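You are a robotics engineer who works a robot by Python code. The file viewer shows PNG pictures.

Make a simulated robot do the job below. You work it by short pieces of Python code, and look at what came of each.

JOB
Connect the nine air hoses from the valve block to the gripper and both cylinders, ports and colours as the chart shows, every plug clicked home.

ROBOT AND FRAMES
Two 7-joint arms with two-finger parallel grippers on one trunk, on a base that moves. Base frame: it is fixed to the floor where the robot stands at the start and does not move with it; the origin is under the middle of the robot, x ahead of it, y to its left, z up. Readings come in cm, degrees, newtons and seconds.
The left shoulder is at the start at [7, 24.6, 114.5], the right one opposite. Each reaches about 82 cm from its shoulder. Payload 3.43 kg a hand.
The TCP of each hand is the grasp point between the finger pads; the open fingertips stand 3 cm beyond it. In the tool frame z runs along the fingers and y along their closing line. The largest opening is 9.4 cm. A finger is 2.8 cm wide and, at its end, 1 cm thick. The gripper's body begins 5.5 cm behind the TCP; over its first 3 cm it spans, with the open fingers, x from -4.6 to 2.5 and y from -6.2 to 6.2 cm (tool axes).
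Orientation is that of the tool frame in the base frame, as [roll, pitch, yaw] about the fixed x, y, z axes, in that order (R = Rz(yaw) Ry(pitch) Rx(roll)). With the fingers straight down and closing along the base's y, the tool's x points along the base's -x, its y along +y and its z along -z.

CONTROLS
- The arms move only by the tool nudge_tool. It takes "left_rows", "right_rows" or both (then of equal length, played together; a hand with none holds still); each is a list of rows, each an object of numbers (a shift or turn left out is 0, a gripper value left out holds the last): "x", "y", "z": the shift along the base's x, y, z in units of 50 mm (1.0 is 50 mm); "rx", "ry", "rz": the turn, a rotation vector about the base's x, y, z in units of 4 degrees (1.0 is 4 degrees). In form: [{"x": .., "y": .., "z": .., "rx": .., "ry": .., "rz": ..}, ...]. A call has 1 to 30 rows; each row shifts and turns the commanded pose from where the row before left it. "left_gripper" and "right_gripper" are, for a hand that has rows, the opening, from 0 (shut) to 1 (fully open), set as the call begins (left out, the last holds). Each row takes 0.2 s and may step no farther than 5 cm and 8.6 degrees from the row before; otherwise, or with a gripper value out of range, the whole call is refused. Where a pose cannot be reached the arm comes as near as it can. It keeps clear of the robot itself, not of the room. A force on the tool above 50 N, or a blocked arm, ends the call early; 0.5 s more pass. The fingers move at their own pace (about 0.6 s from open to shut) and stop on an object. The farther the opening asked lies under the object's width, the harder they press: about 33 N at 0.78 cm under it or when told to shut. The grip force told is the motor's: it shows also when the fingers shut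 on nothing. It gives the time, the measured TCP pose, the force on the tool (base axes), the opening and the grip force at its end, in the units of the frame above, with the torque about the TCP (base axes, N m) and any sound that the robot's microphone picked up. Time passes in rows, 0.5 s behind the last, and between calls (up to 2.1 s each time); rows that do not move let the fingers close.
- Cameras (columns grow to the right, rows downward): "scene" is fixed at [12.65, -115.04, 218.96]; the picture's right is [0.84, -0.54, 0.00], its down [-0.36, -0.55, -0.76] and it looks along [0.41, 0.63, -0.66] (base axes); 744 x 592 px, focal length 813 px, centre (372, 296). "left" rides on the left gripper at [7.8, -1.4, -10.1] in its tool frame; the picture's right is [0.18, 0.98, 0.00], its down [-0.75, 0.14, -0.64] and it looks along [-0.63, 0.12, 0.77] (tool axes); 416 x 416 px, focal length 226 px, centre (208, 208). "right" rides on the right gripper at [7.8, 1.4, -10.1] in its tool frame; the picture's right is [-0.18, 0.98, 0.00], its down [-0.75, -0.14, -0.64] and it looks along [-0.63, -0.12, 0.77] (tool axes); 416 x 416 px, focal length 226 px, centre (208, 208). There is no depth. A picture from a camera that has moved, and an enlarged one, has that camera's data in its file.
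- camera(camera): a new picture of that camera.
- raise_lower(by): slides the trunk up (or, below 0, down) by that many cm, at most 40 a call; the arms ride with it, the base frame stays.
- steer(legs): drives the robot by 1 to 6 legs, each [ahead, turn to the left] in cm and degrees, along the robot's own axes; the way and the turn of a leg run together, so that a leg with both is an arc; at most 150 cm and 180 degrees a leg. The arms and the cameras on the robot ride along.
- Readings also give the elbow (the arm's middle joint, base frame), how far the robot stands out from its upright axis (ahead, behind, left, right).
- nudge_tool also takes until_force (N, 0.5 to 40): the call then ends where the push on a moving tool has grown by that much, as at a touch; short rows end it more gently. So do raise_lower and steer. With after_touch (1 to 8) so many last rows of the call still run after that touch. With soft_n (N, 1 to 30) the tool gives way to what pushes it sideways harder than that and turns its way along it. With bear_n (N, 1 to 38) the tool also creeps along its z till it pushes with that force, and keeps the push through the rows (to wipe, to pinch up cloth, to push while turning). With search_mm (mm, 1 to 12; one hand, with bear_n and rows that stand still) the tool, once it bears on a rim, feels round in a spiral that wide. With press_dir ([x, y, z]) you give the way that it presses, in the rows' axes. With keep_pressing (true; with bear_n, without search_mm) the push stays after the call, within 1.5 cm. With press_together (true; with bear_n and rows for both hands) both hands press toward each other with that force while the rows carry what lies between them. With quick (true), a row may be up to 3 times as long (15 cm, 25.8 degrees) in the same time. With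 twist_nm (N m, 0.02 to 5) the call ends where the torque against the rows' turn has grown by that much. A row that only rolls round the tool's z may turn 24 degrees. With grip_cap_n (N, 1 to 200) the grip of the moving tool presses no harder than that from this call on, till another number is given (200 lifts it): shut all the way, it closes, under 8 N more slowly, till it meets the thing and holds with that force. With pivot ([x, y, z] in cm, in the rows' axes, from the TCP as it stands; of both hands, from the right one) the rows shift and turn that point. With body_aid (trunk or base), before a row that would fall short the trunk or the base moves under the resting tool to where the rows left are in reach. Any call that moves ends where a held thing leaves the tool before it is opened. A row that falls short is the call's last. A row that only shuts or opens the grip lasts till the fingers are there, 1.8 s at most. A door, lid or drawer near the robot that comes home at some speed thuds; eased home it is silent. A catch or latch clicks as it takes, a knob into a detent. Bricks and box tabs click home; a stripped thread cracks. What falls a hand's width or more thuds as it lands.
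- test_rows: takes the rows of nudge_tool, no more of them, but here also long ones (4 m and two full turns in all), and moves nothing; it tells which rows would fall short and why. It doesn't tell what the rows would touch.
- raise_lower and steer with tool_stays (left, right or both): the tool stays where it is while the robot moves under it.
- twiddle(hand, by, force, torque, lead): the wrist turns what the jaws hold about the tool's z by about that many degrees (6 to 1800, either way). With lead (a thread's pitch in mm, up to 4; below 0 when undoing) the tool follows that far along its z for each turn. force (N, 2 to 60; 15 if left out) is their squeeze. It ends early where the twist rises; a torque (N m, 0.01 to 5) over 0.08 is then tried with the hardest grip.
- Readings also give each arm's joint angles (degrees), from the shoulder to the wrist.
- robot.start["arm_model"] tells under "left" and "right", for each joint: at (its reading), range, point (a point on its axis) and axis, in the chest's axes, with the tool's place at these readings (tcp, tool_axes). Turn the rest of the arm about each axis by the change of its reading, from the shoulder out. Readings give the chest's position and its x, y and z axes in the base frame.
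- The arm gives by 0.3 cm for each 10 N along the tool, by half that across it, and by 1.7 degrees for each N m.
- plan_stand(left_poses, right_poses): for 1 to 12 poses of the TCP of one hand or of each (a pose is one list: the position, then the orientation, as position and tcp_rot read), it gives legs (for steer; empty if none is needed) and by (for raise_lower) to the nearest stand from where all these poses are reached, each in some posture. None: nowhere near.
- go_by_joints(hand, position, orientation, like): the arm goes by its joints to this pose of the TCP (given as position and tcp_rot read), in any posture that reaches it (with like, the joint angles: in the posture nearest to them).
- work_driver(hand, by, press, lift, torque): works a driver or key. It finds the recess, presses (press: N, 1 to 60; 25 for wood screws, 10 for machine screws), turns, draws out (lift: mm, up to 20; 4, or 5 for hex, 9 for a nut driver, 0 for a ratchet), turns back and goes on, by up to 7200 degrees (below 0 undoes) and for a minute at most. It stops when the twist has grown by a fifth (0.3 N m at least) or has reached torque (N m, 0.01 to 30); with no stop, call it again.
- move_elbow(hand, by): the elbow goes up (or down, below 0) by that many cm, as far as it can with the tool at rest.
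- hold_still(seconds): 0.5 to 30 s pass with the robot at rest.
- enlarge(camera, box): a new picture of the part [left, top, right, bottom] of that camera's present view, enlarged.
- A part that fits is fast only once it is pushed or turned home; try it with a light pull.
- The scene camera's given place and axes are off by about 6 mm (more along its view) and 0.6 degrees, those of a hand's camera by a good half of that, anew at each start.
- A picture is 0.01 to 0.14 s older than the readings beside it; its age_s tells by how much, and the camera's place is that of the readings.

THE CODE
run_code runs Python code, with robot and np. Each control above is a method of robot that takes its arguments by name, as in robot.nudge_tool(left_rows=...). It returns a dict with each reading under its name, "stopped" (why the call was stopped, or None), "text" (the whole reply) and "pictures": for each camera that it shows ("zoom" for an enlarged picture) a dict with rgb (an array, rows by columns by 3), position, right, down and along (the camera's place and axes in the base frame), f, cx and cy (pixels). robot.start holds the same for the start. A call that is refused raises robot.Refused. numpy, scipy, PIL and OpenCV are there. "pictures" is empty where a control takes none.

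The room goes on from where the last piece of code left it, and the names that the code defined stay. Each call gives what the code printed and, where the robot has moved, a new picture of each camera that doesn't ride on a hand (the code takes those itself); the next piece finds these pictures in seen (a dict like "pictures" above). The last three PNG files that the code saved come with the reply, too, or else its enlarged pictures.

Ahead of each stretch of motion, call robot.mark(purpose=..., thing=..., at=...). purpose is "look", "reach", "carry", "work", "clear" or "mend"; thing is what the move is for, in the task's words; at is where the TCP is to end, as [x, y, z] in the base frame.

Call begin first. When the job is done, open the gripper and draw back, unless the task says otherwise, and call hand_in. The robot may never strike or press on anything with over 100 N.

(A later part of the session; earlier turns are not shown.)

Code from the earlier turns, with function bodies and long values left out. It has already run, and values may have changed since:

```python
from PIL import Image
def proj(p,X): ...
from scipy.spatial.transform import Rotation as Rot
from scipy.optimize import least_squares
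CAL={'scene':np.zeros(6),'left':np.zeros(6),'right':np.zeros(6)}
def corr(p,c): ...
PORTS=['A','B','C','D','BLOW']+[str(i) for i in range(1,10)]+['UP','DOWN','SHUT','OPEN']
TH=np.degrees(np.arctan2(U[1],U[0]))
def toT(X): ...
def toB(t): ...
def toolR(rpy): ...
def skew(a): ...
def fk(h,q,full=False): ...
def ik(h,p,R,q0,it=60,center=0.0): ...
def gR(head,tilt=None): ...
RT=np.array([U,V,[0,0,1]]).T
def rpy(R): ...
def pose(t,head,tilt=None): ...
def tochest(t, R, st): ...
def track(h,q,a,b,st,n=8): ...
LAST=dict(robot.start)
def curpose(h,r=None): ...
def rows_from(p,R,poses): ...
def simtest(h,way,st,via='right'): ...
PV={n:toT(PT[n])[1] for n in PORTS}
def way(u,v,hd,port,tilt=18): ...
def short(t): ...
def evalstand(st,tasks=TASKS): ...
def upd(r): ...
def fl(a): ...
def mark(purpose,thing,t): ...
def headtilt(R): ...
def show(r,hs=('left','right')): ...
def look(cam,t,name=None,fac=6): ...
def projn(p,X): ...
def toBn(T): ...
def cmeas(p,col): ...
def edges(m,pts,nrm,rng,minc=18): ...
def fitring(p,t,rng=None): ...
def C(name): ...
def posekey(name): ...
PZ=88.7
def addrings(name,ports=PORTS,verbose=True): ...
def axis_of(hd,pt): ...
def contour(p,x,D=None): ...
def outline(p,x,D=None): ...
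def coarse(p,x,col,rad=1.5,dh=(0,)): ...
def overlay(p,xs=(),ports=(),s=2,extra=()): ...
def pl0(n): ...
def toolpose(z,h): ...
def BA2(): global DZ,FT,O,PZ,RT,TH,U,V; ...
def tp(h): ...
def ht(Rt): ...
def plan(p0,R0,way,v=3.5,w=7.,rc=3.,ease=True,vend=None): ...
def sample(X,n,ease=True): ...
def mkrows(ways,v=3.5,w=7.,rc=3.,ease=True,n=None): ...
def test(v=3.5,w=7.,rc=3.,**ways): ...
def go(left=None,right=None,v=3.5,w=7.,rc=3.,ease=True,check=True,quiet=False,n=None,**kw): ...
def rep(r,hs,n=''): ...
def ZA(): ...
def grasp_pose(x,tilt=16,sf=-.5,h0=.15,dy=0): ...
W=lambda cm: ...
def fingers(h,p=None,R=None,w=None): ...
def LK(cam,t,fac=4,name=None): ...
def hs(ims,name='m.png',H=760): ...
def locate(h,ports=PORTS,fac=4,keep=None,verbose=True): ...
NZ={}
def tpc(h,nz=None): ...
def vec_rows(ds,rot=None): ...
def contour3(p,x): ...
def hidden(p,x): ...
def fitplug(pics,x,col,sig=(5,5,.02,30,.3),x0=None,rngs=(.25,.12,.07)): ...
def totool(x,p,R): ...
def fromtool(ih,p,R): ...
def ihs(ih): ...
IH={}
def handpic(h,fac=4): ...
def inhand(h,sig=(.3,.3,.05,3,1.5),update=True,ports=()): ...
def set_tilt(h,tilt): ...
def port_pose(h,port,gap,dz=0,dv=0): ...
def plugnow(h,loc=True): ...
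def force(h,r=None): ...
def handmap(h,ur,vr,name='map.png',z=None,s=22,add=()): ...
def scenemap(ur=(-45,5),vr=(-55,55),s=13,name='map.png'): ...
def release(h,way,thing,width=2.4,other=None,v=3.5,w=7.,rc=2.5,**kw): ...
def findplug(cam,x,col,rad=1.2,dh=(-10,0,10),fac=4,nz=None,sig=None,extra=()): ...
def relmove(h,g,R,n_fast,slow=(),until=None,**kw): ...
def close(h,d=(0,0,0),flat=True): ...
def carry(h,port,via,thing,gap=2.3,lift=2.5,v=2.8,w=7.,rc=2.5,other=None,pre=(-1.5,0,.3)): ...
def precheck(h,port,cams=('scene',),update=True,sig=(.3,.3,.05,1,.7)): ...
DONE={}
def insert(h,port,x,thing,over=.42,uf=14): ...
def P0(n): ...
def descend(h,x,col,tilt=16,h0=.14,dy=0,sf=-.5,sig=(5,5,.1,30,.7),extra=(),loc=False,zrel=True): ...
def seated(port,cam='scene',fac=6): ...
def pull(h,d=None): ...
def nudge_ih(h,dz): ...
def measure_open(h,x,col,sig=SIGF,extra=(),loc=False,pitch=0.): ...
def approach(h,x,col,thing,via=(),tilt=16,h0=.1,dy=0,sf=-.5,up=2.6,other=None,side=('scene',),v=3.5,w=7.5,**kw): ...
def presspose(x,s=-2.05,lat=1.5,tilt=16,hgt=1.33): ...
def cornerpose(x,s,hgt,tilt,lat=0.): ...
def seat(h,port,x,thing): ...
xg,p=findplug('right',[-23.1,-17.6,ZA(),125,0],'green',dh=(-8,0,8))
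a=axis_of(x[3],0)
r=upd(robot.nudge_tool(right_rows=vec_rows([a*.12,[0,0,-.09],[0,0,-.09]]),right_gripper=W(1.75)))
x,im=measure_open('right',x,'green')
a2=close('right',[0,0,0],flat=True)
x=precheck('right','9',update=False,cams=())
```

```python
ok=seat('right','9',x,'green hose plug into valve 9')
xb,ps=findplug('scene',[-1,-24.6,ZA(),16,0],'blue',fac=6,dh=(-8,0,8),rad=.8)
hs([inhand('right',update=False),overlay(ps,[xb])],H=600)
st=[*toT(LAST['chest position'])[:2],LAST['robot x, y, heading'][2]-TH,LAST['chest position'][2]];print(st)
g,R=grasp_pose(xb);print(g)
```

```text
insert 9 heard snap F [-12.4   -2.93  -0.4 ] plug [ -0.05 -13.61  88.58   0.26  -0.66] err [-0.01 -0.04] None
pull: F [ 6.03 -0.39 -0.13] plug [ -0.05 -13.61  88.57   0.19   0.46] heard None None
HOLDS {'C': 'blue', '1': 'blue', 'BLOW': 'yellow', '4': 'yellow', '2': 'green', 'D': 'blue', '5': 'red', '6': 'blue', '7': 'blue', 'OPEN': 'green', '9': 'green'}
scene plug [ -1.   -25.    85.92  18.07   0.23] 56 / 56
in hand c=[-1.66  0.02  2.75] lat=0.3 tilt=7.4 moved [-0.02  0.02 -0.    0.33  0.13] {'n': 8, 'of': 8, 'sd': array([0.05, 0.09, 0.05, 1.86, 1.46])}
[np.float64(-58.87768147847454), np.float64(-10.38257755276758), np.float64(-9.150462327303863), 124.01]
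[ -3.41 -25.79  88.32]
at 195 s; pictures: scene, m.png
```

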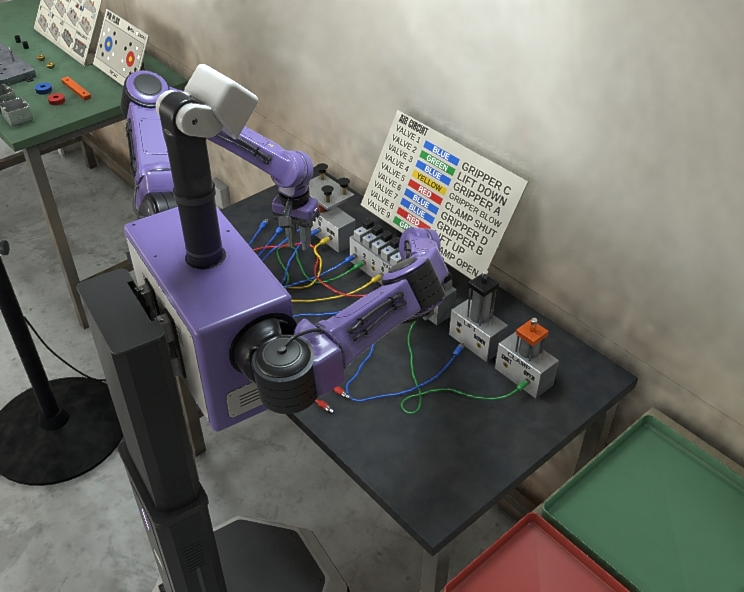

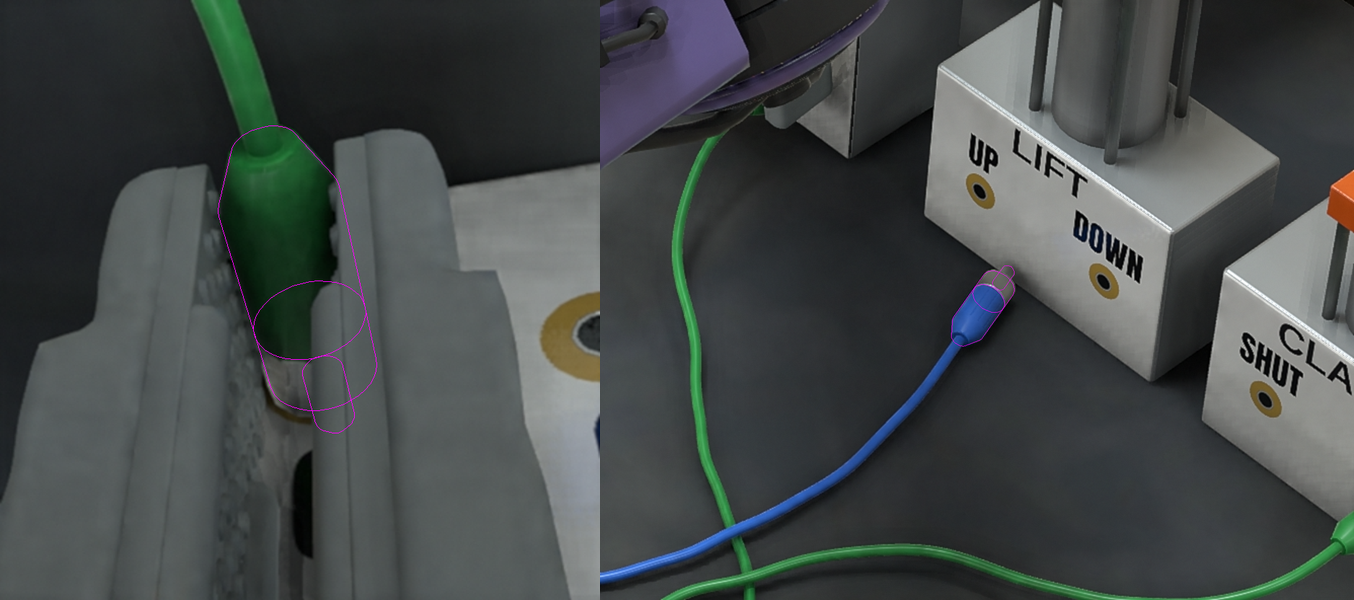

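```python
rw=[(np.array([-10,-19,99.]),gR(8,10)),(np.array([-18,-38,106.]),gR(20,12)),(np.array([-23,-53,108.]),gR(35,12))]
lw=[(np.array([-15,6,102.]),gR(24,8)),(np.array([-9,-18,98.]),gR(18,16))]
print(test(right=[(tp('right')[0]+[0,0,3],tp('right')[1])]+rw,left=lw+[(g+[-1,0,4],R),(g,R)]))
release('right',rw,'green hose plug in valve 9',width=2.3,other=lw)
pB=np.array([-2.6,PV['B'],91.0])
print(test(left=[(g+[-.5,0,4],R),(g,R),(g+[-1,0,4],R),(np.array([-13,-12,99.]),gR(25)),(np.array([-14,15,99.]),gR(25)),(np.array([-10,33,96.]),gR(5)),(pB,gR(0))],v=4.5))
xb,p=findplug('left',xb,'blue');handmap('left',(-30,3),(-45,5),s=22)
```

```text
(17, 'every row is in reach')
right 19 T [-23.02 -52.88 108.2 ] [35.1  11.54  0.1 ] F [0.83 0.78 0.4 ] w 2.31 g 0.1 q [ 144   91   41  122  -55 -100   18]
left 19 T [ -9.19 -17.93  97.98] [18.13 16.12  0.05] F [-0.94 -0.16  0.2 ] w 2.37 g 0.1 q [117   1  47  92 -58 -65 125]
   stopped: None {"left joints allow a turn about the tool's z of": [310.0, -60.0], "right joints allow a turn about the tool's z of": [150.0, -190.0]}
(22, 'every row is in reach')
left plug [ -1.21 -25.05  85.91  18.19   0.29] 56 / 56
at 199 s; pictures: scene, map.png
```

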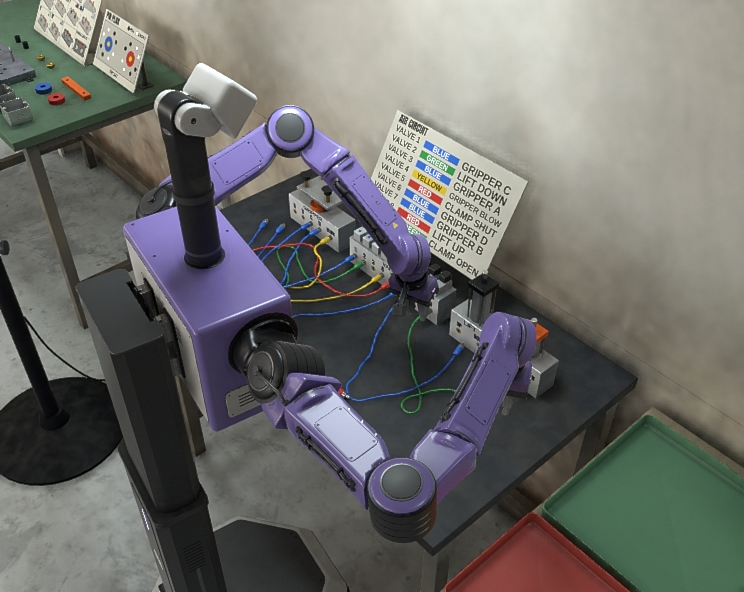

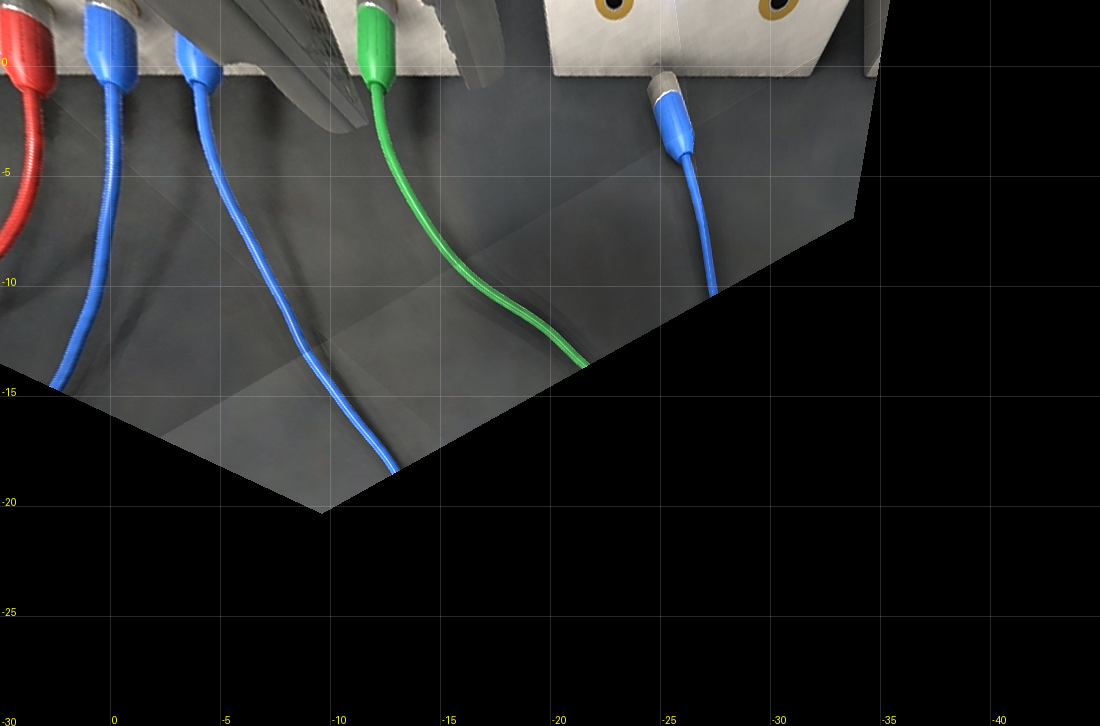

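```python
x=approach('left',xb,'blue','blue hose plug',tilt=17,h0=.08,side=('scene',))
```

```text
left 6 T [ -3.55 -25.94  90.94] [18.28 16.58  0.  ] F [ 0.59 -0.09  0.2 ] w 2.37 g 0.1 q [ 96 -16  46  54 -55 -69 114]
   stopped: None {"left joints allow a turn about the tool's z of": [290.0, -60.0]}
left plug [ -1.   -25.13  85.85  18.3    0.3 ] 56 / 56
left  T [ -3.48 -25.92  88.22] [18.29 17.27 -0.14] F [ 0.19 -0.74  0.7 ] w 2.37 g 0.0 q [ 92 -18  44  50 -56 -67 113]
   stopped: None {"left joints allow a turn about the tool's z of": [290.0, -60.0]}
left plug [ -1.03 -25.12  85.89  18.14   0.01] 56 / 56
open c=[-1.77 -0.    2.99] lat=-0.1 tilt=17.3 z cam/read 88.22 88.29
at 203 s; pictures: scene, m.png
```

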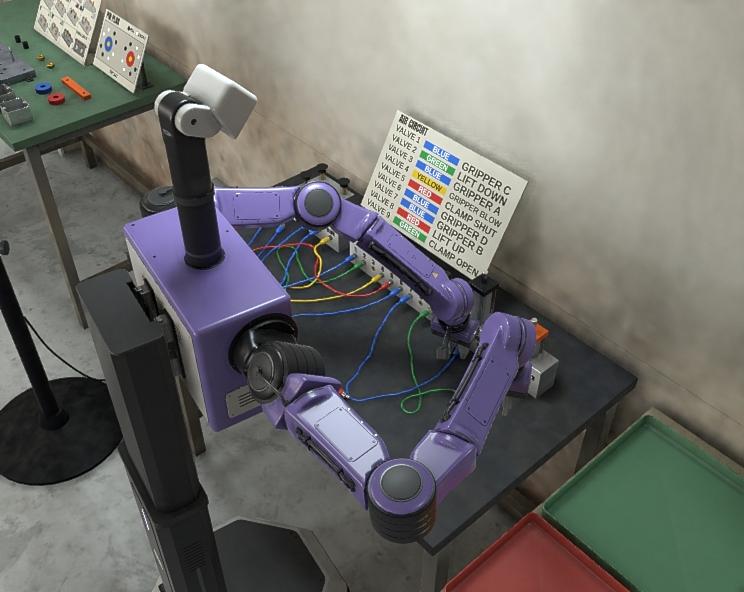

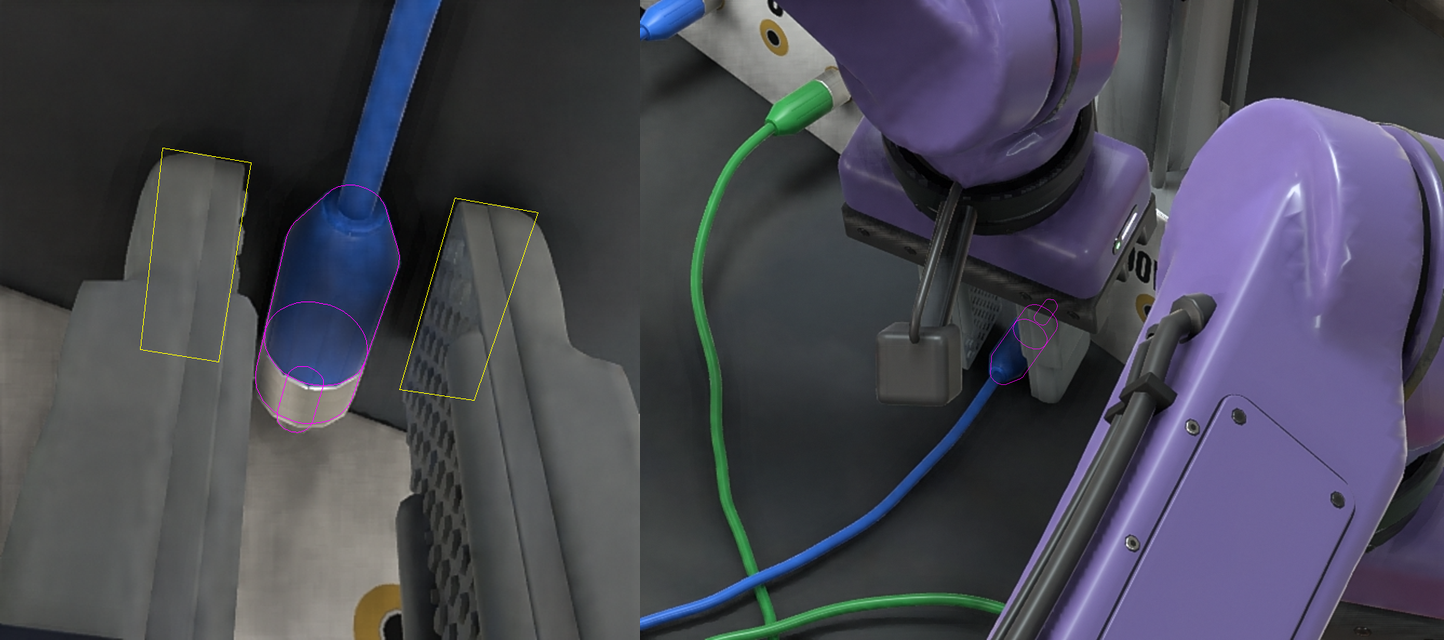

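```python
a=close('left',[0,0,0],flat=True)
def carry(h,port,via,thing,gap=2.3,lift=2.5,v=2.8,w=7.,rc=2.5,other=None,pre=(-1.5,0,.3),back=0.,dry=False):
    p0,R0=tp(h);p1,R1=port_pose(h,port,gap);tl=ht(R1)[1]
    way=[(p0+[-back,0,lift],R0)]+[(np.array(w_[:3],float),gR(w_[3],w_[4] if len(w_)>4 else tl)) for w_ in via]+[(p1+pre,R1),(p1,R1)]
    o='right' if h=='left' else 'left';kw={h:way}
    if other: kw[o]=other
    if dry: return test(**kw,v=v,w=w,rc=rc)
    mark('carry',thing,p1);return go(**kw,v=v,w=w,rc=rc)
args=('left','B',[(-19,-22,109,15),(-22,-6,112,18),(-17,20,106,18),(-11,34,97,4)],'blue hose plug to gripper port B');kw=dict(lift=3,back=1.5,pre=(-1.3,0,1.2),v=3.6,rc=4)
print(carry(*args,**kw,dry=True))
carry(*args,**kw)
x=precheck('left','B',update=False);scenemap((-42,5),(-50,50),14)
```

```text
closed w 1.21 g 33.2 F [0.32 0.76 0.3 ] None expect c=[-1.77  0.    2.99] lat=0.0 tilt=17.3
in hand c=[-1.8   0.02  3.  ] lat=0.5 tilt=17.2 moved [0.03 0.03 0.   0.52 0.1 ] {'n': 13, 'of': 13, 'sd': array([0.07, 0.05, 0.04, 0.83, 1.2 ])}
(29, 'left hand would fall short: row 17, 18, 19 (row 17: joint 4 at its end (1 is at the shoulder); short by 3.4 cm and 0.0 degrees; another posture of the arm reaches the last pose; with body_aid the robot looks for a place from which the rows are in reach)')
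Traceback (most recent call last):
  File "code79", line 12, in <module>
    carry(*args,**kw)
    ~~~~~^^^^^^^^^^^^
  File "code79", line 9, in carry
    mark('carry',thing,p1);return go(**kw,v=v,w=w,rc=rc)
                                  ~~^^^^^^^^^^^^^^^^^^^^
  File "code25", line 41, in go
    if 'fall short' in t: raise RuntimeError(t)
                          ^^^^^^^^^^^^^^^^^^^^^
RuntimeError: left hand would fall short: row 17, 18, 19 (row 17: joint 4 at its end (1 is at the shoulder); short by 3.4 cm and 0.0 degrees; another posture of the arm reaches the last pose; with body_aid the robot looks for a place from which the rows are in reach)
at 204 s; pictures: scene, 1581_zoom.png
```

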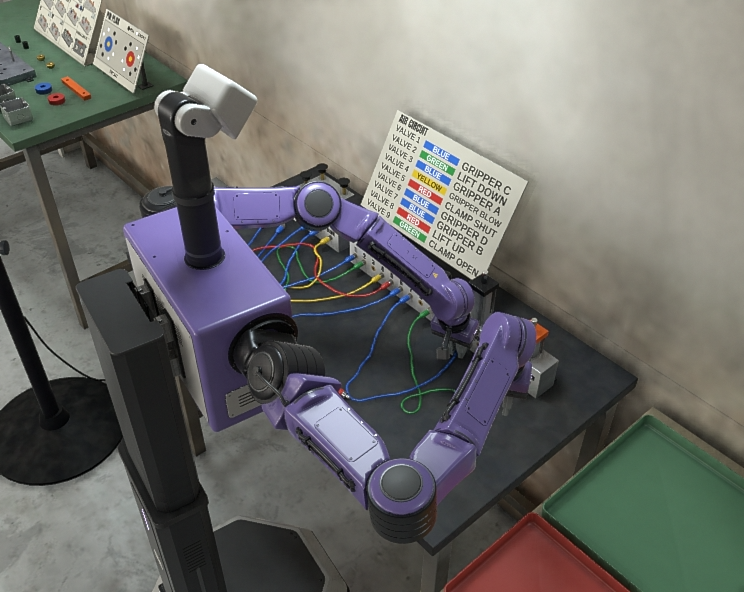

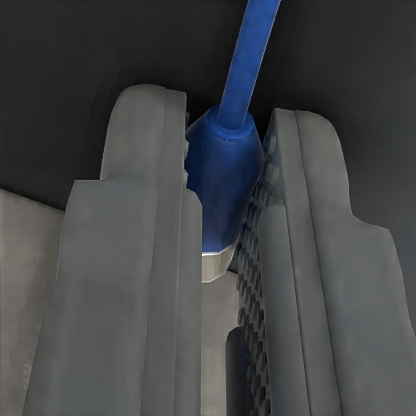

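```python
args=('left','B',[(-19,-22,109,15,13),(-21,-7,112,18,8),(-15,18,106,18,9),(-10.5,34,97,4)],'blue hose plug to gripper port B')
print(carry(*args,**kw,dry=True))
carry(*args,**kw)
x=precheck('left','B',update=False);scenemap((-42,5),(-50,50),14)
```

```text
(29, 'every row is in reach')
left 29 T [-5.   35.33 90.95] [-0.21 17.16 -0.09] F [ 0.58 -0.19 -0.1 ] w 1.11 g 32.9 q [163 100   1  95 -88 -68  35]
   stopped: None {"left joints allow a turn about the tool's z of": [200.0, -140.0]}
in hand c=[-1.81  0.02  3.  ] lat=0.4 tilt=17.2 moved [0.04 0.02 0.01 0.45 0.08] {'n': 9, 'of': 9, 'sd': array([0.06, 0.04, 0.04, 0.75, 0.65])}
locate left [] [0. 0. 0. 0. 0. 0.] cost 0.0
plug [-2.43 35.32 88.61 -0.21 -0.11] port B [35.41 88.62]
at 210 s; pictures: scene, m.png, map.png
```

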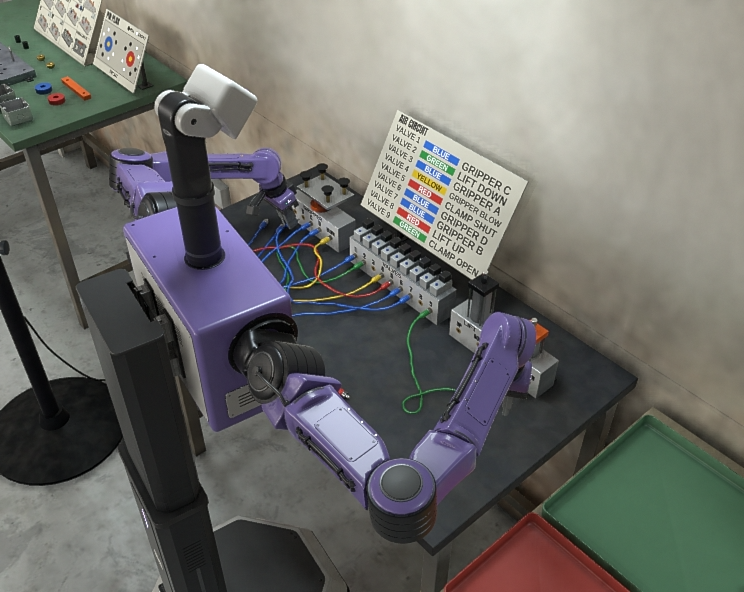

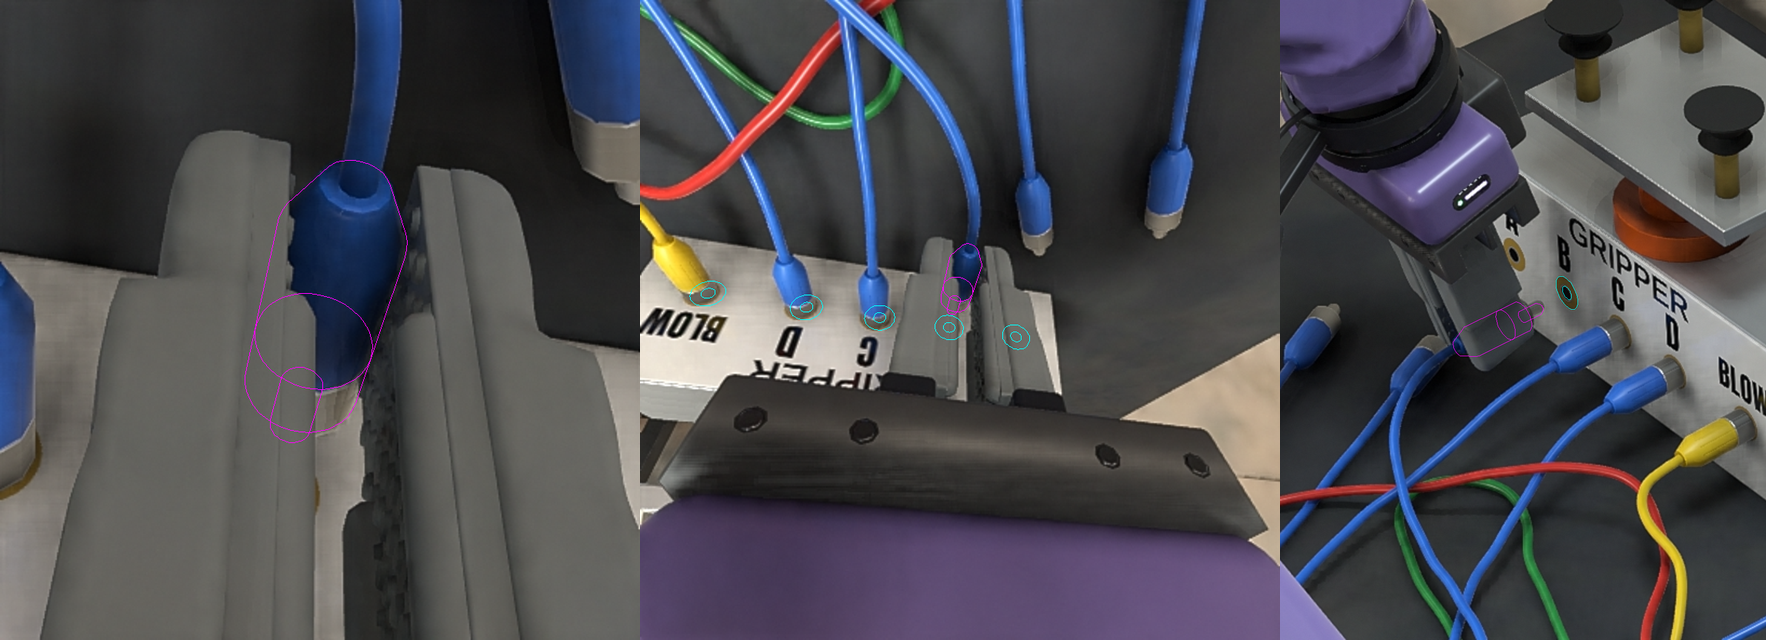

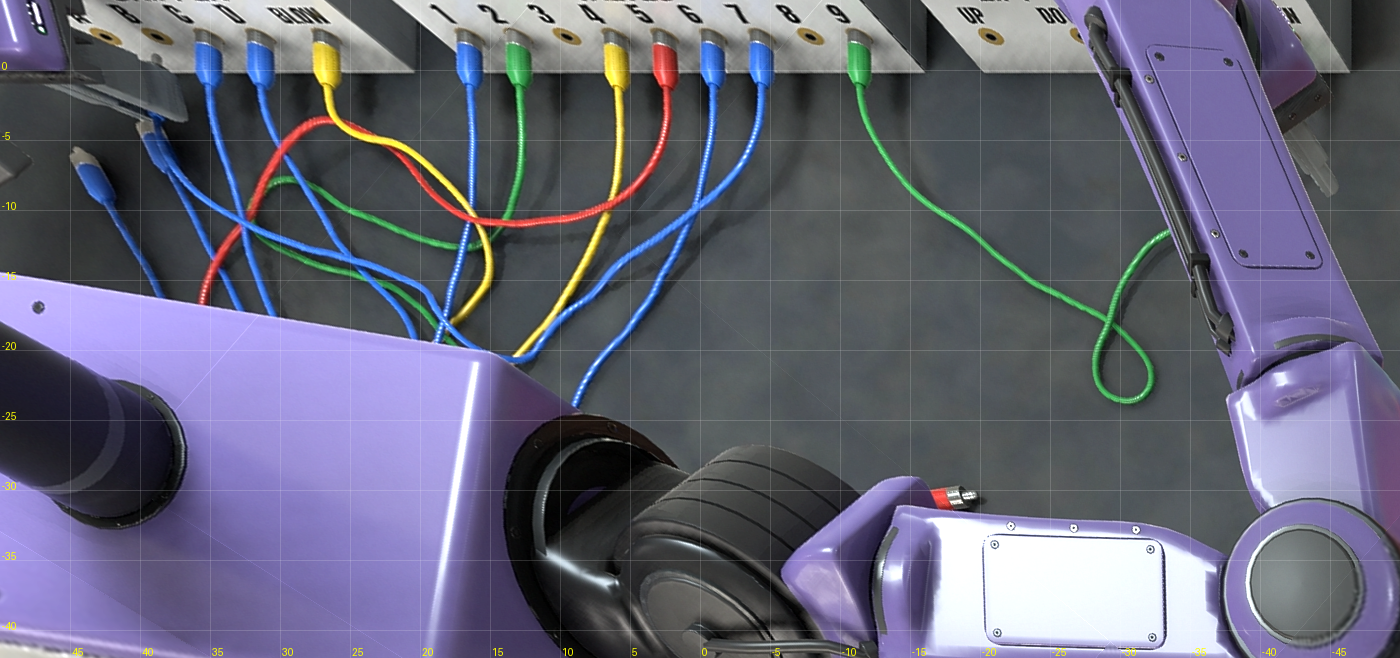

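```python
def locate(h,ports=PORTS,fac=4,keep=None,verbose=True):
    f=corr(robot.camera(camera=h)['pictures'][h],CAL[h]);obs=[];done=set();occ=(*tp(h),LAST[h+'_gripper_width']);pt=occ[0]
    near=sorted(ports,key=lambda n:abs(PV[n]-pt[1]))
    for n in near:
        uv=proj(f,toB([0,PV[n],PZ]));d=(toB([0,PV[n],PZ])-f['position'])@f['along']
        if d<3 or n in done or n in DONE or not(8<uv[0]<408 and 8<uv[1]<290): continue
        z=look(h,[0,PV[n],PZ],None,fac);p=corr(z,CAL[h])
        for m in PORTS:
            if m in done or m in DONE: continue
            r=fitring(p,[0,PV[m],PZ],rng=.5*p['f']/d)
            if r and r[1]>=34 and abs(r[0][2]-.75)<.03 and np.hypot(r[0][0]-PV[m],r[0][1]-PZ)<.6:
                obs.append((z,proj(p,toB([0,*r[0][:2]])),m,np.array([0,PV[m],PZ]),.6));done.add(m)
    k=0
    for n in near:
        if n not in DONE or k>=3 or len(obs)>=4 or not 2<abs(PV[n]-pt[1])<14: continue
        x0=np.array([-.12,PV[n],PZ,0,0.]);uv=proj(f,toB(x0[:3]))
        if not(20<uv[0]<396 and 20<uv[1]<290): continue
        z=look(h,[-1.5,PV[n],PZ],None,fac);p=corr(z,CAL[h]);p['occ']=occ
        if hidden(p,x0).sum()>16: continue
        y,i=fitplug([p],coarse(p,x0,DONE[n],.4),DONE[n],sig=(.3,.3,.05,1.5,1.5))
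        if i['n']>=38 and np.linalg.norm(y[:3]-x0[:3])<.6:
            obs.append((z,proj(p,toB(y[:3]-.85*axis_of(*y[3:]))),n+'*',x0[:3]-[.85,0,0],1.8));k+=1
    def res(x): return np.concatenate([x/[.12,.12,.12,.2,.2,.2]]+[(proj(corr(corr(z,CAL[h]),x),toB(X))-uv)/s for z,uv,m,X,s in obs])
    s=least_squares(res,np.zeros(6),loss='soft_l1');NZ[h]=s.x
    if verbose: print('locate',h,[o[2] for o in obs],s.x,'cost',round(s.cost,1))
    return s.x
locate('left');x=fromtool(IH['left'],*tpc('left'));print(x,PV['B'],toT(LAST['left_position']),tp('left')[0],tpc('left')[0])
p=LK('scene',x[:3],6);im=overlay(p,[x],['B'],s=8);c=(proj(p,toB(x[:3]+[1.2,0,0]))*8).astype(int);Image.fromarray(im[c[1]-350:c[1]+350,c[0]-500:c[0]+500]).save('m.png')
```

```text
locate left ['C*', 'D*', 'BLOW*'] [ 0.17 -0.    0.07 -0.    0.15  0.01] cost 1.3
[-2.4  35.53 88.56 -0.09 -0.13] 35.410628143685784 [-5.03 35.43 90.96] [-5.   35.33 90.95] [-4.97 35.54 90.9 ]
at 210 s; pictures: m.png
```

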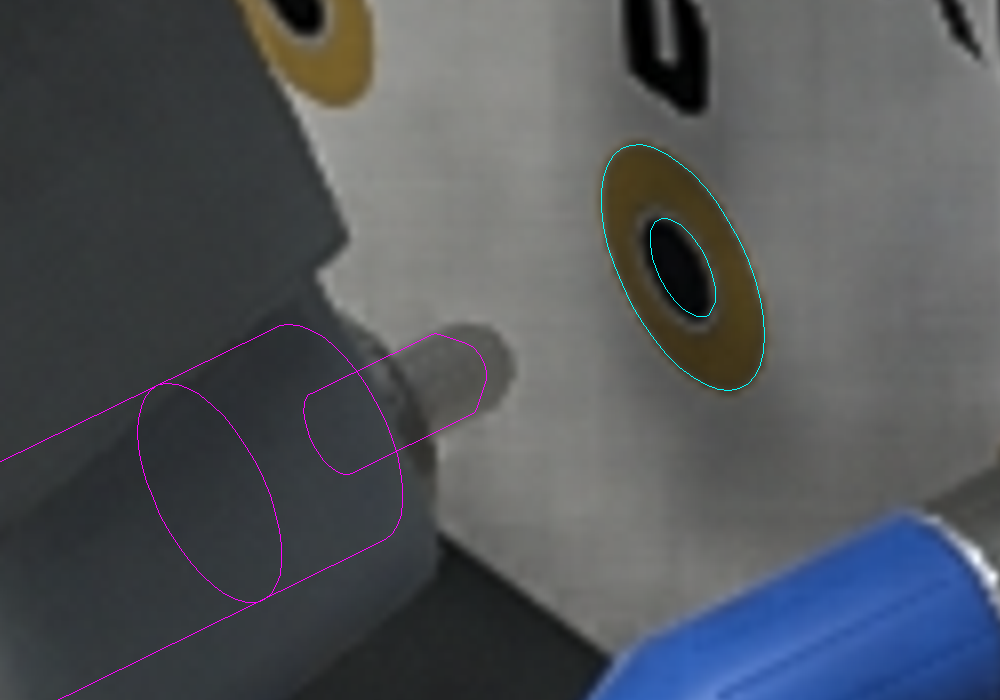

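```python
x=np.array([-2.33,35.47,88.59,0,0]);ok=seat('left','B',x,'blue hose plug into gripper port B')
xg=np.array([-31.95,11.47,ZA(),-156,0]);xr=np.array([-24.3,25,ZA(),-96,0])
def wy(x,port,mid,tilt=16):
    g,R=grasp_pose(x,tilt);p1=np.array([-2.6,PV[port],91.0])
    return [(g+[0,0,4],R),(g,R),(g+[0,0,4],R)]+[(np.array(m[:3],float),gR(m[3],tilt)) for m in mid]+[(p1+[-4,0,1],gR(0,tilt)),(p1,gR(0,tilt))]
up=[(np.array([-10,35,98.]),gR(-10)),(np.array([-19,28,99.]),gR(-85))]
print('G1',test(left=up+[(np.array([-25,17,97.]),gR(-140))]+wy(xg,'DOWN',[(-24,-5,98,-100),(-16,-24,97,-35)],18),v=6,w=14))
print('R1',test(left=up+wy(xr,'SHUT',[(-22,0,100,-80),(-16,-30,97,-35)],20),v=6,w=14))
```

```text
insert B heard None F [-0.02 -0.81  0.2 ] plug [-1.43 35.6  88.58 -0.21  0.08] err [ 0.19 -0.04] None
NOT CONFIRMED
G1 (27, 'left hand would fall short: row 17, 18, 19, 20, 21, 22, 23, 24, 25, 26, 27 (row 17: joint 1, 2 at its end (1 is at the shoulder); short by 4.2 cm and 12.0 degrees; another posture of the arm reaches the last pose; with body_aid the robot looks for a place from which the rows are in reach)')
R1 (25, "left hand would fall short: row 24, 25 (row 24: the arm would meet the robot's body; short by 3.8 cm and 6.0 degrees; no clear posture reaches the last pose from here; it does with the base 10.0 cm ahead and 0.0 to the left and the trunk moved by -15.0; with body_aid the robot looks for a place from which the rows are in reach)")
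at 211 s; pictures: scene, 1646_zoom.png, 1648_zoom.png, 1650_zoom.png
```

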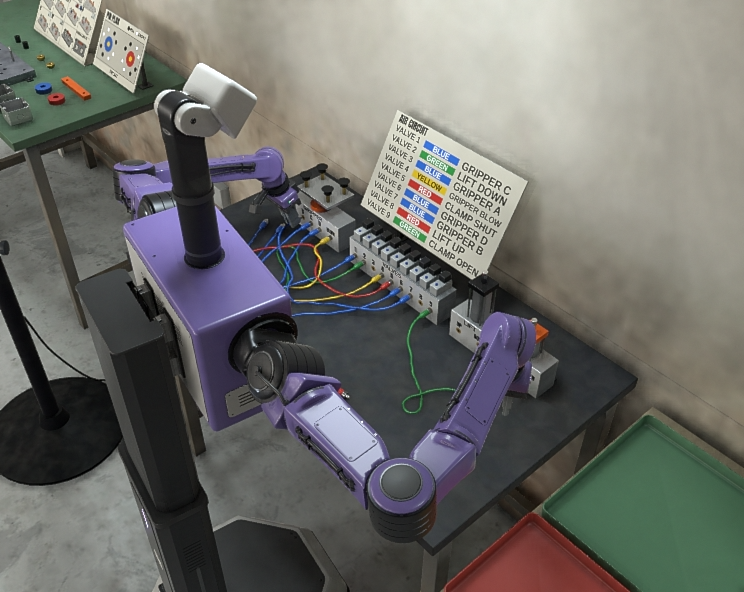

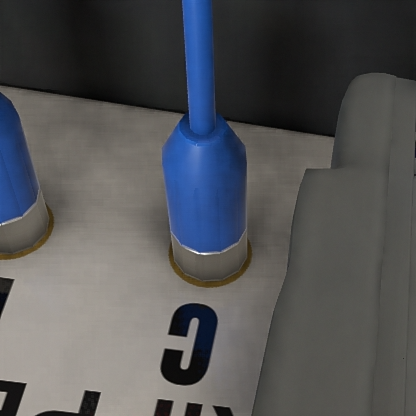

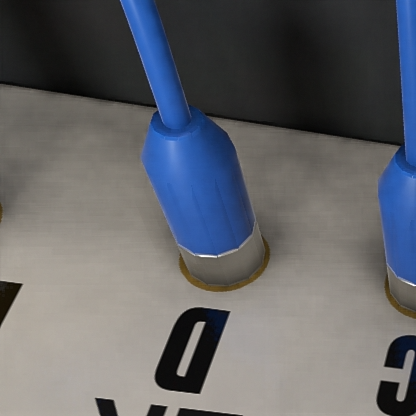

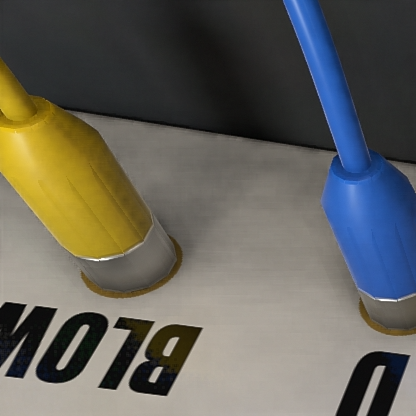

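```python
print({k:v for k,v in LAST.items() if k not in robot.start or k.startswith('left') or k in('stopped','chest position')})
print(robot.test_rows(left_rows=vec_rows([[.17,0,0]]*11))['text'])
p=LK('scene',x[:3],6);x=fromtool(IH['left'],*tpc('left'));im=overlay(p,[x],['B'],s=8);c=(proj(p,toB(x[:3]+[1.2,0,0]))*8).astype(int);Image.fromarray(im[c[1]-350:c[1]+350,c[0]-500:c[0]+500]).save('m.png');print(x,tp('left')[0],toT(LAST['left_position']))
```

```text
{'stopped': None, 'left_position': [89.08, 43.9, 91.05], 'left_tcp_rot': [179.6, 17.3, -171.4], 'left_ft_force': [0.1, -0.8, 0.2], 'left_moment': [0.04, 0.02, 0.02], 'left_gripper_width': 1.11, 'left_grasp_force': 32.6, 'left_joint angles': [170.1, 105.8, -1.4, 93.3, -90.2, -74.1, 34.6], 'left_elbow': [50.44, 42.09, 115.71], 'chest position': [41.76, -9.99, 124.31], "left joints allow a turn about the tool's z of": [200.0, -130.0], 'stopped in row 16 (left hand)': "the force on the tool changed by as much as was asked; the commanded pose now lies on the row's line, as far along as the tool got", 'left_mean force': [-0.19, 0.12, 0.26], 'right_mean force': [0.11, 0.17, -0.08], 'heard': 'snap', 'stopped in row 13 (left hand)': "the force on the tool changed by as much as was asked; the commanded pose now lies on the row's line, as far along as the tool got", "right joints allow a turn about the tool's z of": [150.0, -190.0], 'stopped in row 8 (right hand)': "the force on the tool changed by as much as was asked; the commanded pose now lies on the row's line, as far along as the tool got", 'stopped in row 7 (right hand)': "the force on the tool changed by as much as was asked; the commanded pose now lies on the row's line, as far along as the tool got", 'left hand out of reach, approached as far as the arm can': 'row 5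 (row 5: joint 1 at its end (1 is at the shoulder); short by 0.3 cm and 0.0 degrees)'}
left hand would fall short: row 5 (row 5: joint 1 at its end (1 is at the shoulder); short by 0.4 cm and 0.0 degrees; another posture of the arm reaches the last pose; with body_aid the robot looks for a place from which the rows are in reach)
[-1.43 35.6  88.58 -0.21  0.08] [-4.04 35.58 90.87] [-4.04 35.52 91.05]
at 211 s; pictures: scene, m.png
```

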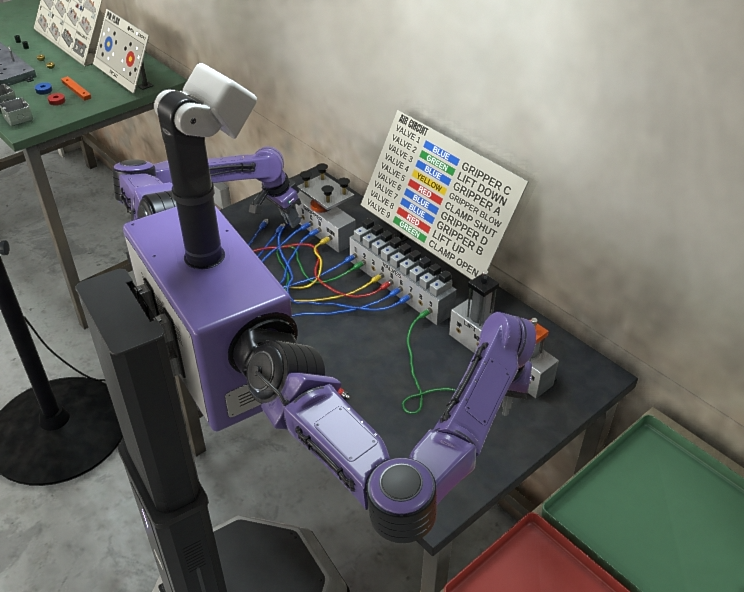

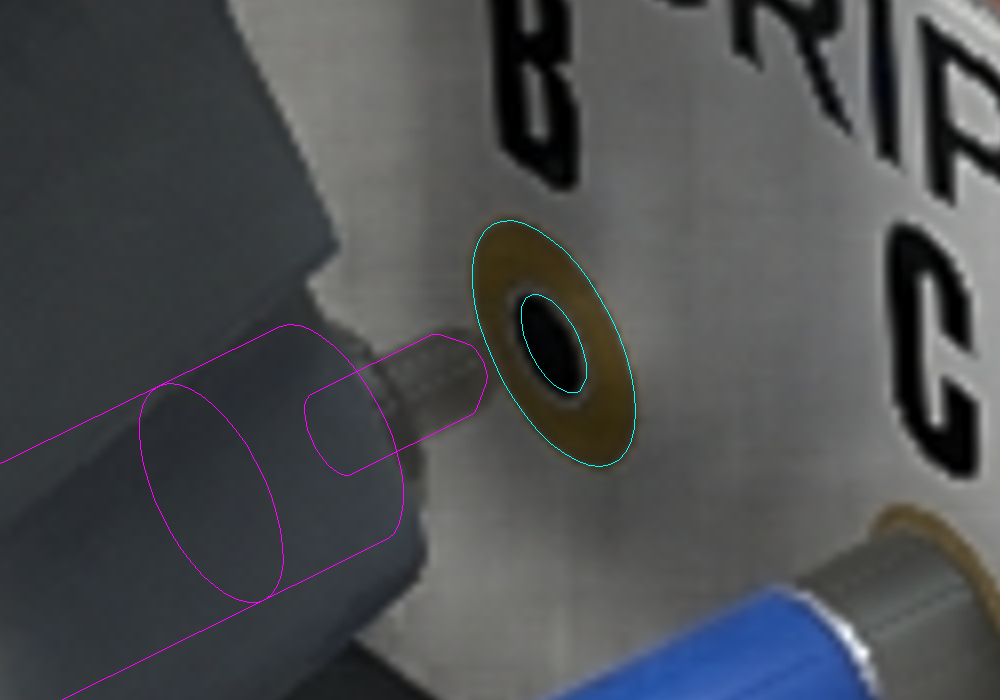

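```python
def selfmotion(h,q0,steps=40,ds=3.):
    p,R=fk(h,q0);out=[]
    for sg in(-1,1):
        q=np.array(q0,float);prev=None;lst=[]
        for i in range(steps):
            pc,Rc,ax,pt=fk(h,q,True);J=np.vstack([np.cross(ax,pc-pt).T,20*ax.T]);n=np.linalg.svd(J)[2][-1]
            n=n*sg*np.sign(n[0]) if prev is None else n*np.sign(n@prev);prev=n
            q=q+n*ds
            for k in range(3):
                pc,Rc,ax,pt=fk(h,q,True);J=np.vstack([np.cross(ax,pc-pt).T,20*ax.T]);q=q+np.degrees(np.linalg.pinv(J)@np.concatenate([p-pc,20*Rot.from_matrix(R@Rc.T).as_rotvec()]))
            lst.append((q.copy(),fk(h,q,True)[3][3]))
        out.append(lst)
    return out[0][::-1]+[(np.array(q0),fk(h,q0,True)[3][3])]+out[1]
for q,e in selfmotion('left',LAST['left_joint angles'],40)[::4]: print(np.round(q),e+[0,0,124.3])
```

```text
[ 202.  173.   44.   93. -138. -123.    7.] [19.59 29.98 98.63]
[ 197.  169.   39.   93. -131. -123.   12.] [17.58 32.21 98.29]
[ 193.  163.   35.   93. -124. -121.   17.] [15.54 34.72 98.39]
[ 189.  157.   30.   93. -118. -118.   22.] [13.57 37.43 99.02]
[ 185.  150.   25.   93. -113. -114.   26.] [ 11.77  40.22 100.21]
[ 181.  143.   21.   93. -108. -108.   29.] [ 10.25  42.97 101.96]
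[ 178.  135.   17.   93. -104. -102.   31.] [  9.1   45.55 104.2 ]
[ 175.  128.   13.   93. -100.  -96.   33.] [  8.35  47.85 106.83]
[172. 120.   9.  93. -97. -89.  34.] [  8.01  49.8  109.76]
[171. 113.   4.  93. -93. -81.  34.] [  8.09  51.35 112.86]
[170. 106.  -1.  93. -90. -74.  35.] [  8.54  52.46 115.96]
[172. 100.  -9.  93. -87. -68.  34.] [  9.19  53.07 118.6 ]
[178.  96. -18.  93. -86. -64.  34.] [  9.7   53.3  120.18]
[186.  95. -26.  93. -85. -62.  34.] [ 10.    53.38 120.99]
[194.  94. -35.  93. -84. -61.  34.] [ 10.18  53.41 121.47]
[202.  93. -44.  93. -84. -60.  34.] [ 10.3   53.42 121.78]
[210.  93. -53.  93. -84. -60.  34.] [ 10.4   53.43 122.01]
[218.  92. -61.  93. -83. -59.  34.] [ 10.48  53.44 122.2 ]
[227.  92. -70.  93. -83. -59.  34.] [ 10.54  53.44 122.36]
[235.  92. -79.  93. -83. -59.  34.] [ 10.61  53.44 122.5 ]
[244.  92. -87.  93. -83. -58.  34.] [ 10.66  53.44 122.63]
at 211 s; pictures: none, as the robot has not moved
```

```python
cp=np.array(LAST['chest position']);CA=np.array(LAST['chest axes']).T;q0=np.array(LAST['left_joint angles']);p0,R0=fk('left',q0)
toTv=lambda d: RT.T@(CA@d);toCv=lambda d: CA.T@(RT@np.array(d,float))
for back,upz in ((1.5,0),(3,0.5)):
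  for seed in ([135,75,15,97,-80,-50,38],[150,84,8,97,-85,-55,36]):
    q1,e=ik('left',p0+toCv([-back,0,upz]),R0,seed);print(back,np.round(q1),round(e,3))
    print('   ',[np.round(toTv(fk('left',q0+(q1-q0)*s)[0]-p0),1).tolist() for s in(.1,.25,.5,.75,1)])
for back in (1,2,3,5):
    for dz in (0,2):
        t=robot.test_rows(left_rows=vec_rows([[-back/2,0,dz/2]]*2+[[back/2,0,-dz/2]]*2+[[.45,0,0]]*4))['text'];print(back,dz,t[:130])
for d in (1,1.5,2,2.5,3):
    q1,e=ik('left',p0+toCv([-d,0,0]),R0,q0);sm=selfmotion('left',q1,40);print(d,np.round(q1),[np.round(q[:3]).tolist() for q,e in sm[::8]])
```

```text
1.5 [147.  93.  11.  97. -85. -60.  35.] 0.0
    [[-0.3, 0.3, 0.0], [-0.6, 0.6, 0.1], [-1.1, 0.9, 0.1], [-1.4, 0.7, 0.1], [-1.5, -0.0, -0.0]]
1.5 [151.  95.   8.  97. -86. -63.  35.] 0.0
    [[-0.2, 0.2, 0.0], [-0.5, 0.4, 0.0], [-1.0, 0.6, 0.1], [-1.3, 0.4, 0.1], [-1.5, -0.0, -0.0]]
3 [148. 106.  19. 100. -91. -74.  36.] 0.0
    [[-0.3, -0.0, -0.0], [-0.8, -0.1, 0.0], [-1.5, -0.1, 0.1], [-2.3, -0.0, 0.3], [-3.0, 0.0, 0.5]]
3 [145. 104.  20. 100. -90. -71.  36.] 0.0
    [[-0.3, 0.1, 0.0], [-0.8, 0.1, 0.0], [-1.6, 0.2, 0.1], [-2.3, 0.1, 0.3], [-3.0, 0.0, 0.5]]
1 0 left hand would fall short: row 5, 6, 7, 8 (row 5: joint 1 at its end (1 is at the shoulder); short by 0.5 cm and 0.0 degrees; ano
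1 2 left hand would fall short: row 5, 6, 7, 8 (row 5: joint 1 at its end (1 is at the shoulder); short by 0.5 cm and 0.0 degrees; ano
2 0 left hand would fall short: row 5, 6, 7, 8 (row 5: joint 1 at its end (1 is at the shoulder); short by 0.5 cm and 0.0 degrees; ano
2 2 every row is in reach
3 0 every row is in reach
3 2 every row is in reach
5 0 left hand would fall short: row 5, 6, 7, 8 (row 5: joint 1 at its end (1 is at the shoulder); short by 0.5 cm and 0.0 degrees; ano
5 2 left hand would fall short: row 5, 6, 7, 8 (row 5: joint 1 at its end (1 is at the shoulder); short by 0.5 cm and 0.0 degrees; ano
1 [162. 104.   4.  96. -90. -72.  35.] [[233.0, 90.0, -77.0], [216.0, 90.0, -60.0], [199.0, 90.0, -43.0], [182.0, 91.0, -26.0], [166.0, 92.0, -9.0], [162.0, 104.0, 4.0], [168.0, 119.0, 11.0], [174.0, 134.0, 18.0], [182.0, 149.0, 26.0], [190.0, 162.0, 34.0], [199.0, 173.0, 43.0]]
1.5 [158. 103.   7.  97. -90. -71.  35.] [[75.0, 91.0, 80.0], [92.0, 91.0, 63.0], [109.0, 91.0, 46.0], [126.0, 91.0, 30.0], [144.0, 93.0, 13.0], [158.0, 103.0, 7.0], [165.0, 118.0, 12.0], [172.0, 133.0, 19.0], [180.0, 148.0, 26.0], [189.0, 161.0, 34.0], [198.0, 173.0, 43.0]]
2 [154. 103.  11.  98. -90. -70.  35.] [[68.0, 91.0, 87.0], [85.0, 92.0, 70.0], [102.0, 92.0, 53.0], [120.0, 92.0, 37.0], [137.0, 94.0, 21.0], [154.0, 103.0, 11.0], [163.0, 118.0, 14.0], [171.0, 133.0, 19.0], [179.0, 147.0, 26.0], [187.0, 161.0, 34.0], [197.0, 172.0, 43.0]]
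2.5 [150. 103.  15.  99. -90. -70.  35.] [[63.0, 92.0, 91.0], [80.0, 92.0, 75.0], [98.0, 93.0, 58.0], [115.0, 94.0, 42.0], [133.0, 96.0, 26.0], [150.0, 103.0, 15.0], [161.0, 118.0, 15.0], [169.0, 133.0, 20.0], [177.0, 147.0, 27.0], [186.0, 161.0, 35.0], [196.0, 173.0, 43.0]]
3 [147. 104.  18. 100. -90. -71.  36.] [[60.0, 93.0, 94.0], [77.0, 93.0, 78.0], [94.0, 94.0, 61.0], [112.0, 95.0, 45.0], [129.0, 97.0, 29.0], [147.0, 104.0, 18.0], [159.0, 118.0, 17.0], [168.0, 133.0, 21.0], [176.0, 148.0, 27.0], [186.0, 161.0, 35.0], [195.0, 173.0, 44.0]]
at 211 s; pictures: scene
```

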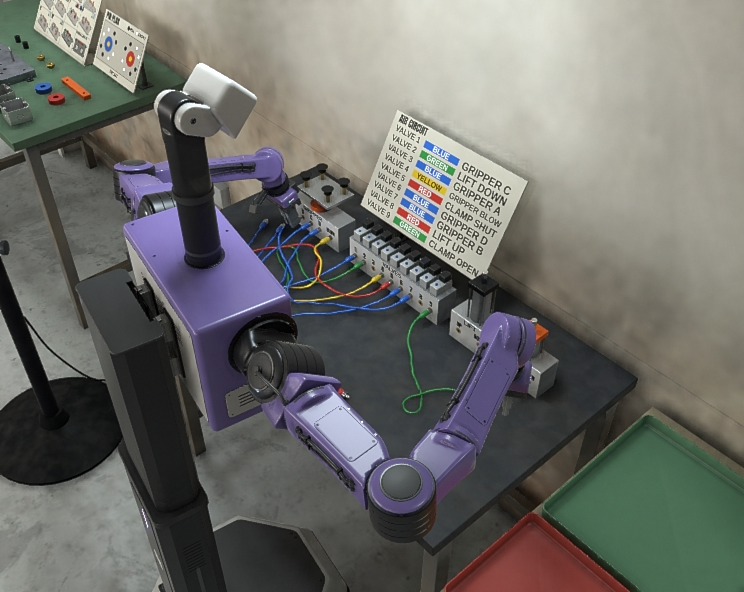

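```python
for back in (0.6,0.9):
  for seed in ([150,76,8,95,-80,-45,35],[140,80,18,95,-80,-48,35],[145,70,12,95,-76,-40,33]):
    q1,e=ik('left',p0+toCv([-back,0,0]),R0,seed);print(back,np.round(q1),round(e,3),fk('left',q1,True)[3][3])
    print('   ',[np.round(toTv(fk('left',q0+(q1-q0)*s)[0]-p0),1).tolist() for s in(.1,.25,.5,.75,1)])
```

```text
0.6 [145.  82.   5.  95. -79. -50.  32.] 0.0 [11.83 53.26  1.78]
    [[-0.3, 0.5, 0.1], [-0.6, 1.0, 0.2], [-0.8, 1.3, 0.3], [-0.8, 1.0, 0.3], [-0.6, 0.0, 0.0]]
0.6 [140.  86.  13.  95. -81. -53.  33.] 0.0 [11.02 53.44  0.31]
    [[-0.3, 0.6, 0.1], [-0.7, 1.3, 0.2], [-1.0, 1.7, 0.4], [-0.9, 1.3, 0.4], [-0.6, -0.0, 0.0]]
0.6 [146.  80.   2.  95. -78. -48.  32.] 0.0 [12.29 53.12  2.55]
    [[-0.3, 0.5, 0.1], [-0.6, 1.0, 0.2], [-0.8, 1.3, 0.3], [-0.8, 1.0, 0.3], [-0.6, 0.0, 0.0]]
0.9 [148.  84.   2.  95. -80. -51.  33.] 0.0 [11.23 53.39  1.25]
    [[-0.2, 0.4, 0.0], [-0.5, 0.8, 0.1], [-0.8, 1.0, 0.2], [-0.9, 0.8, 0.2], [-0.9, 0.0, 0.0]]
0.9 [142.  88.  12.  95. -82. -55.  34.] 0.0 [10.38 53.52 -0.38]
    [[-0.3, 0.5, 0.0], [-0.7, 1.1, 0.1], [-1.0, 1.5, 0.3], [-1.1, 1.1, 0.3], [-0.9, 0.0, 0.0]]
0.9 [149.  81.   0.  95. -79. -49.  32.] 0.0 [11.78 53.24  2.2 ]
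    [[-0.2, 0.3, 0.1], [-0.5, 0.7, 0.1], [-0.8, 1.0, 0.3], [-0.9, 0.7, 0.2], [-0.9, 0.0, 0.0]]
at 211 s; pictures: none, as the robot has not moved
```

```python
p1,R1=port_pose('left','B',2.25);q1,e=ik('left',CA.T@(toB(p1)-cp),CA.T@RT@R1,[148,79,1,95,-78,-48,32]);print(q1,e)
mark('mend','blue hose plug to gripper port B',p1)
r=upd(robot.go_by_joints(hand='left',position=fl(toB(p1)),orientation=fl(rpy(RT@R1)),like=fl(q1)));rep(r,['left'])
print(robot.test_rows(left_rows=vec_rows([[.2,0,0]]*14))['text'])
x=precheck('left','B',update=False,cams=());print(tp('left')[0],toT(LAST['left_position']))
def nipple(x,port,name='s.png'):
    p=LK('scene',x[:3],6);im=overlay(p,[x],[port],s=8);c=(proj(p,toB(x[:3]+[1.2,0,0]))*8).astype(int);Image.fromarray(im[c[1]-300:c[1]+300,c[0]-450:c[0]+450]).save(name)
nipple(x,'B')
```

```text
[147.27  80.03   0.62  95.08 -77.85 -47.3   32.27] 0.0001237186518274099
left  T [-4.87 35.35 90.9 ] [ 0.16 17.39  0.26] F [-0.09 -0.59  0.  ] w 1.11 g 33.5 q [147  76  -2  95 -76 -43  31]
every row is in reach
in hand c=[-1.81  0.03  3.  ] lat=0.4 tilt=17.2 moved [0.04 0.03 0.01 0.38 0.11] {'n': 9, 'of': 9, 'sd': array([0.06, 0.04, 0.04, 0.75, 0.65])}
locate left ['C*', 'D*', 'BLOW*'] [ 0.14  0.06  0.06 -0.04  0.13 -0.05] cost 1.2
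plug [-2.23 35.56 88.59  0.3   0.15] port B [35.41 88.62]
[-4.87 35.35 90.9 ] [-4.77 35.46 90.99]
at 213 s; pictures: scene, m.png, s.png
```

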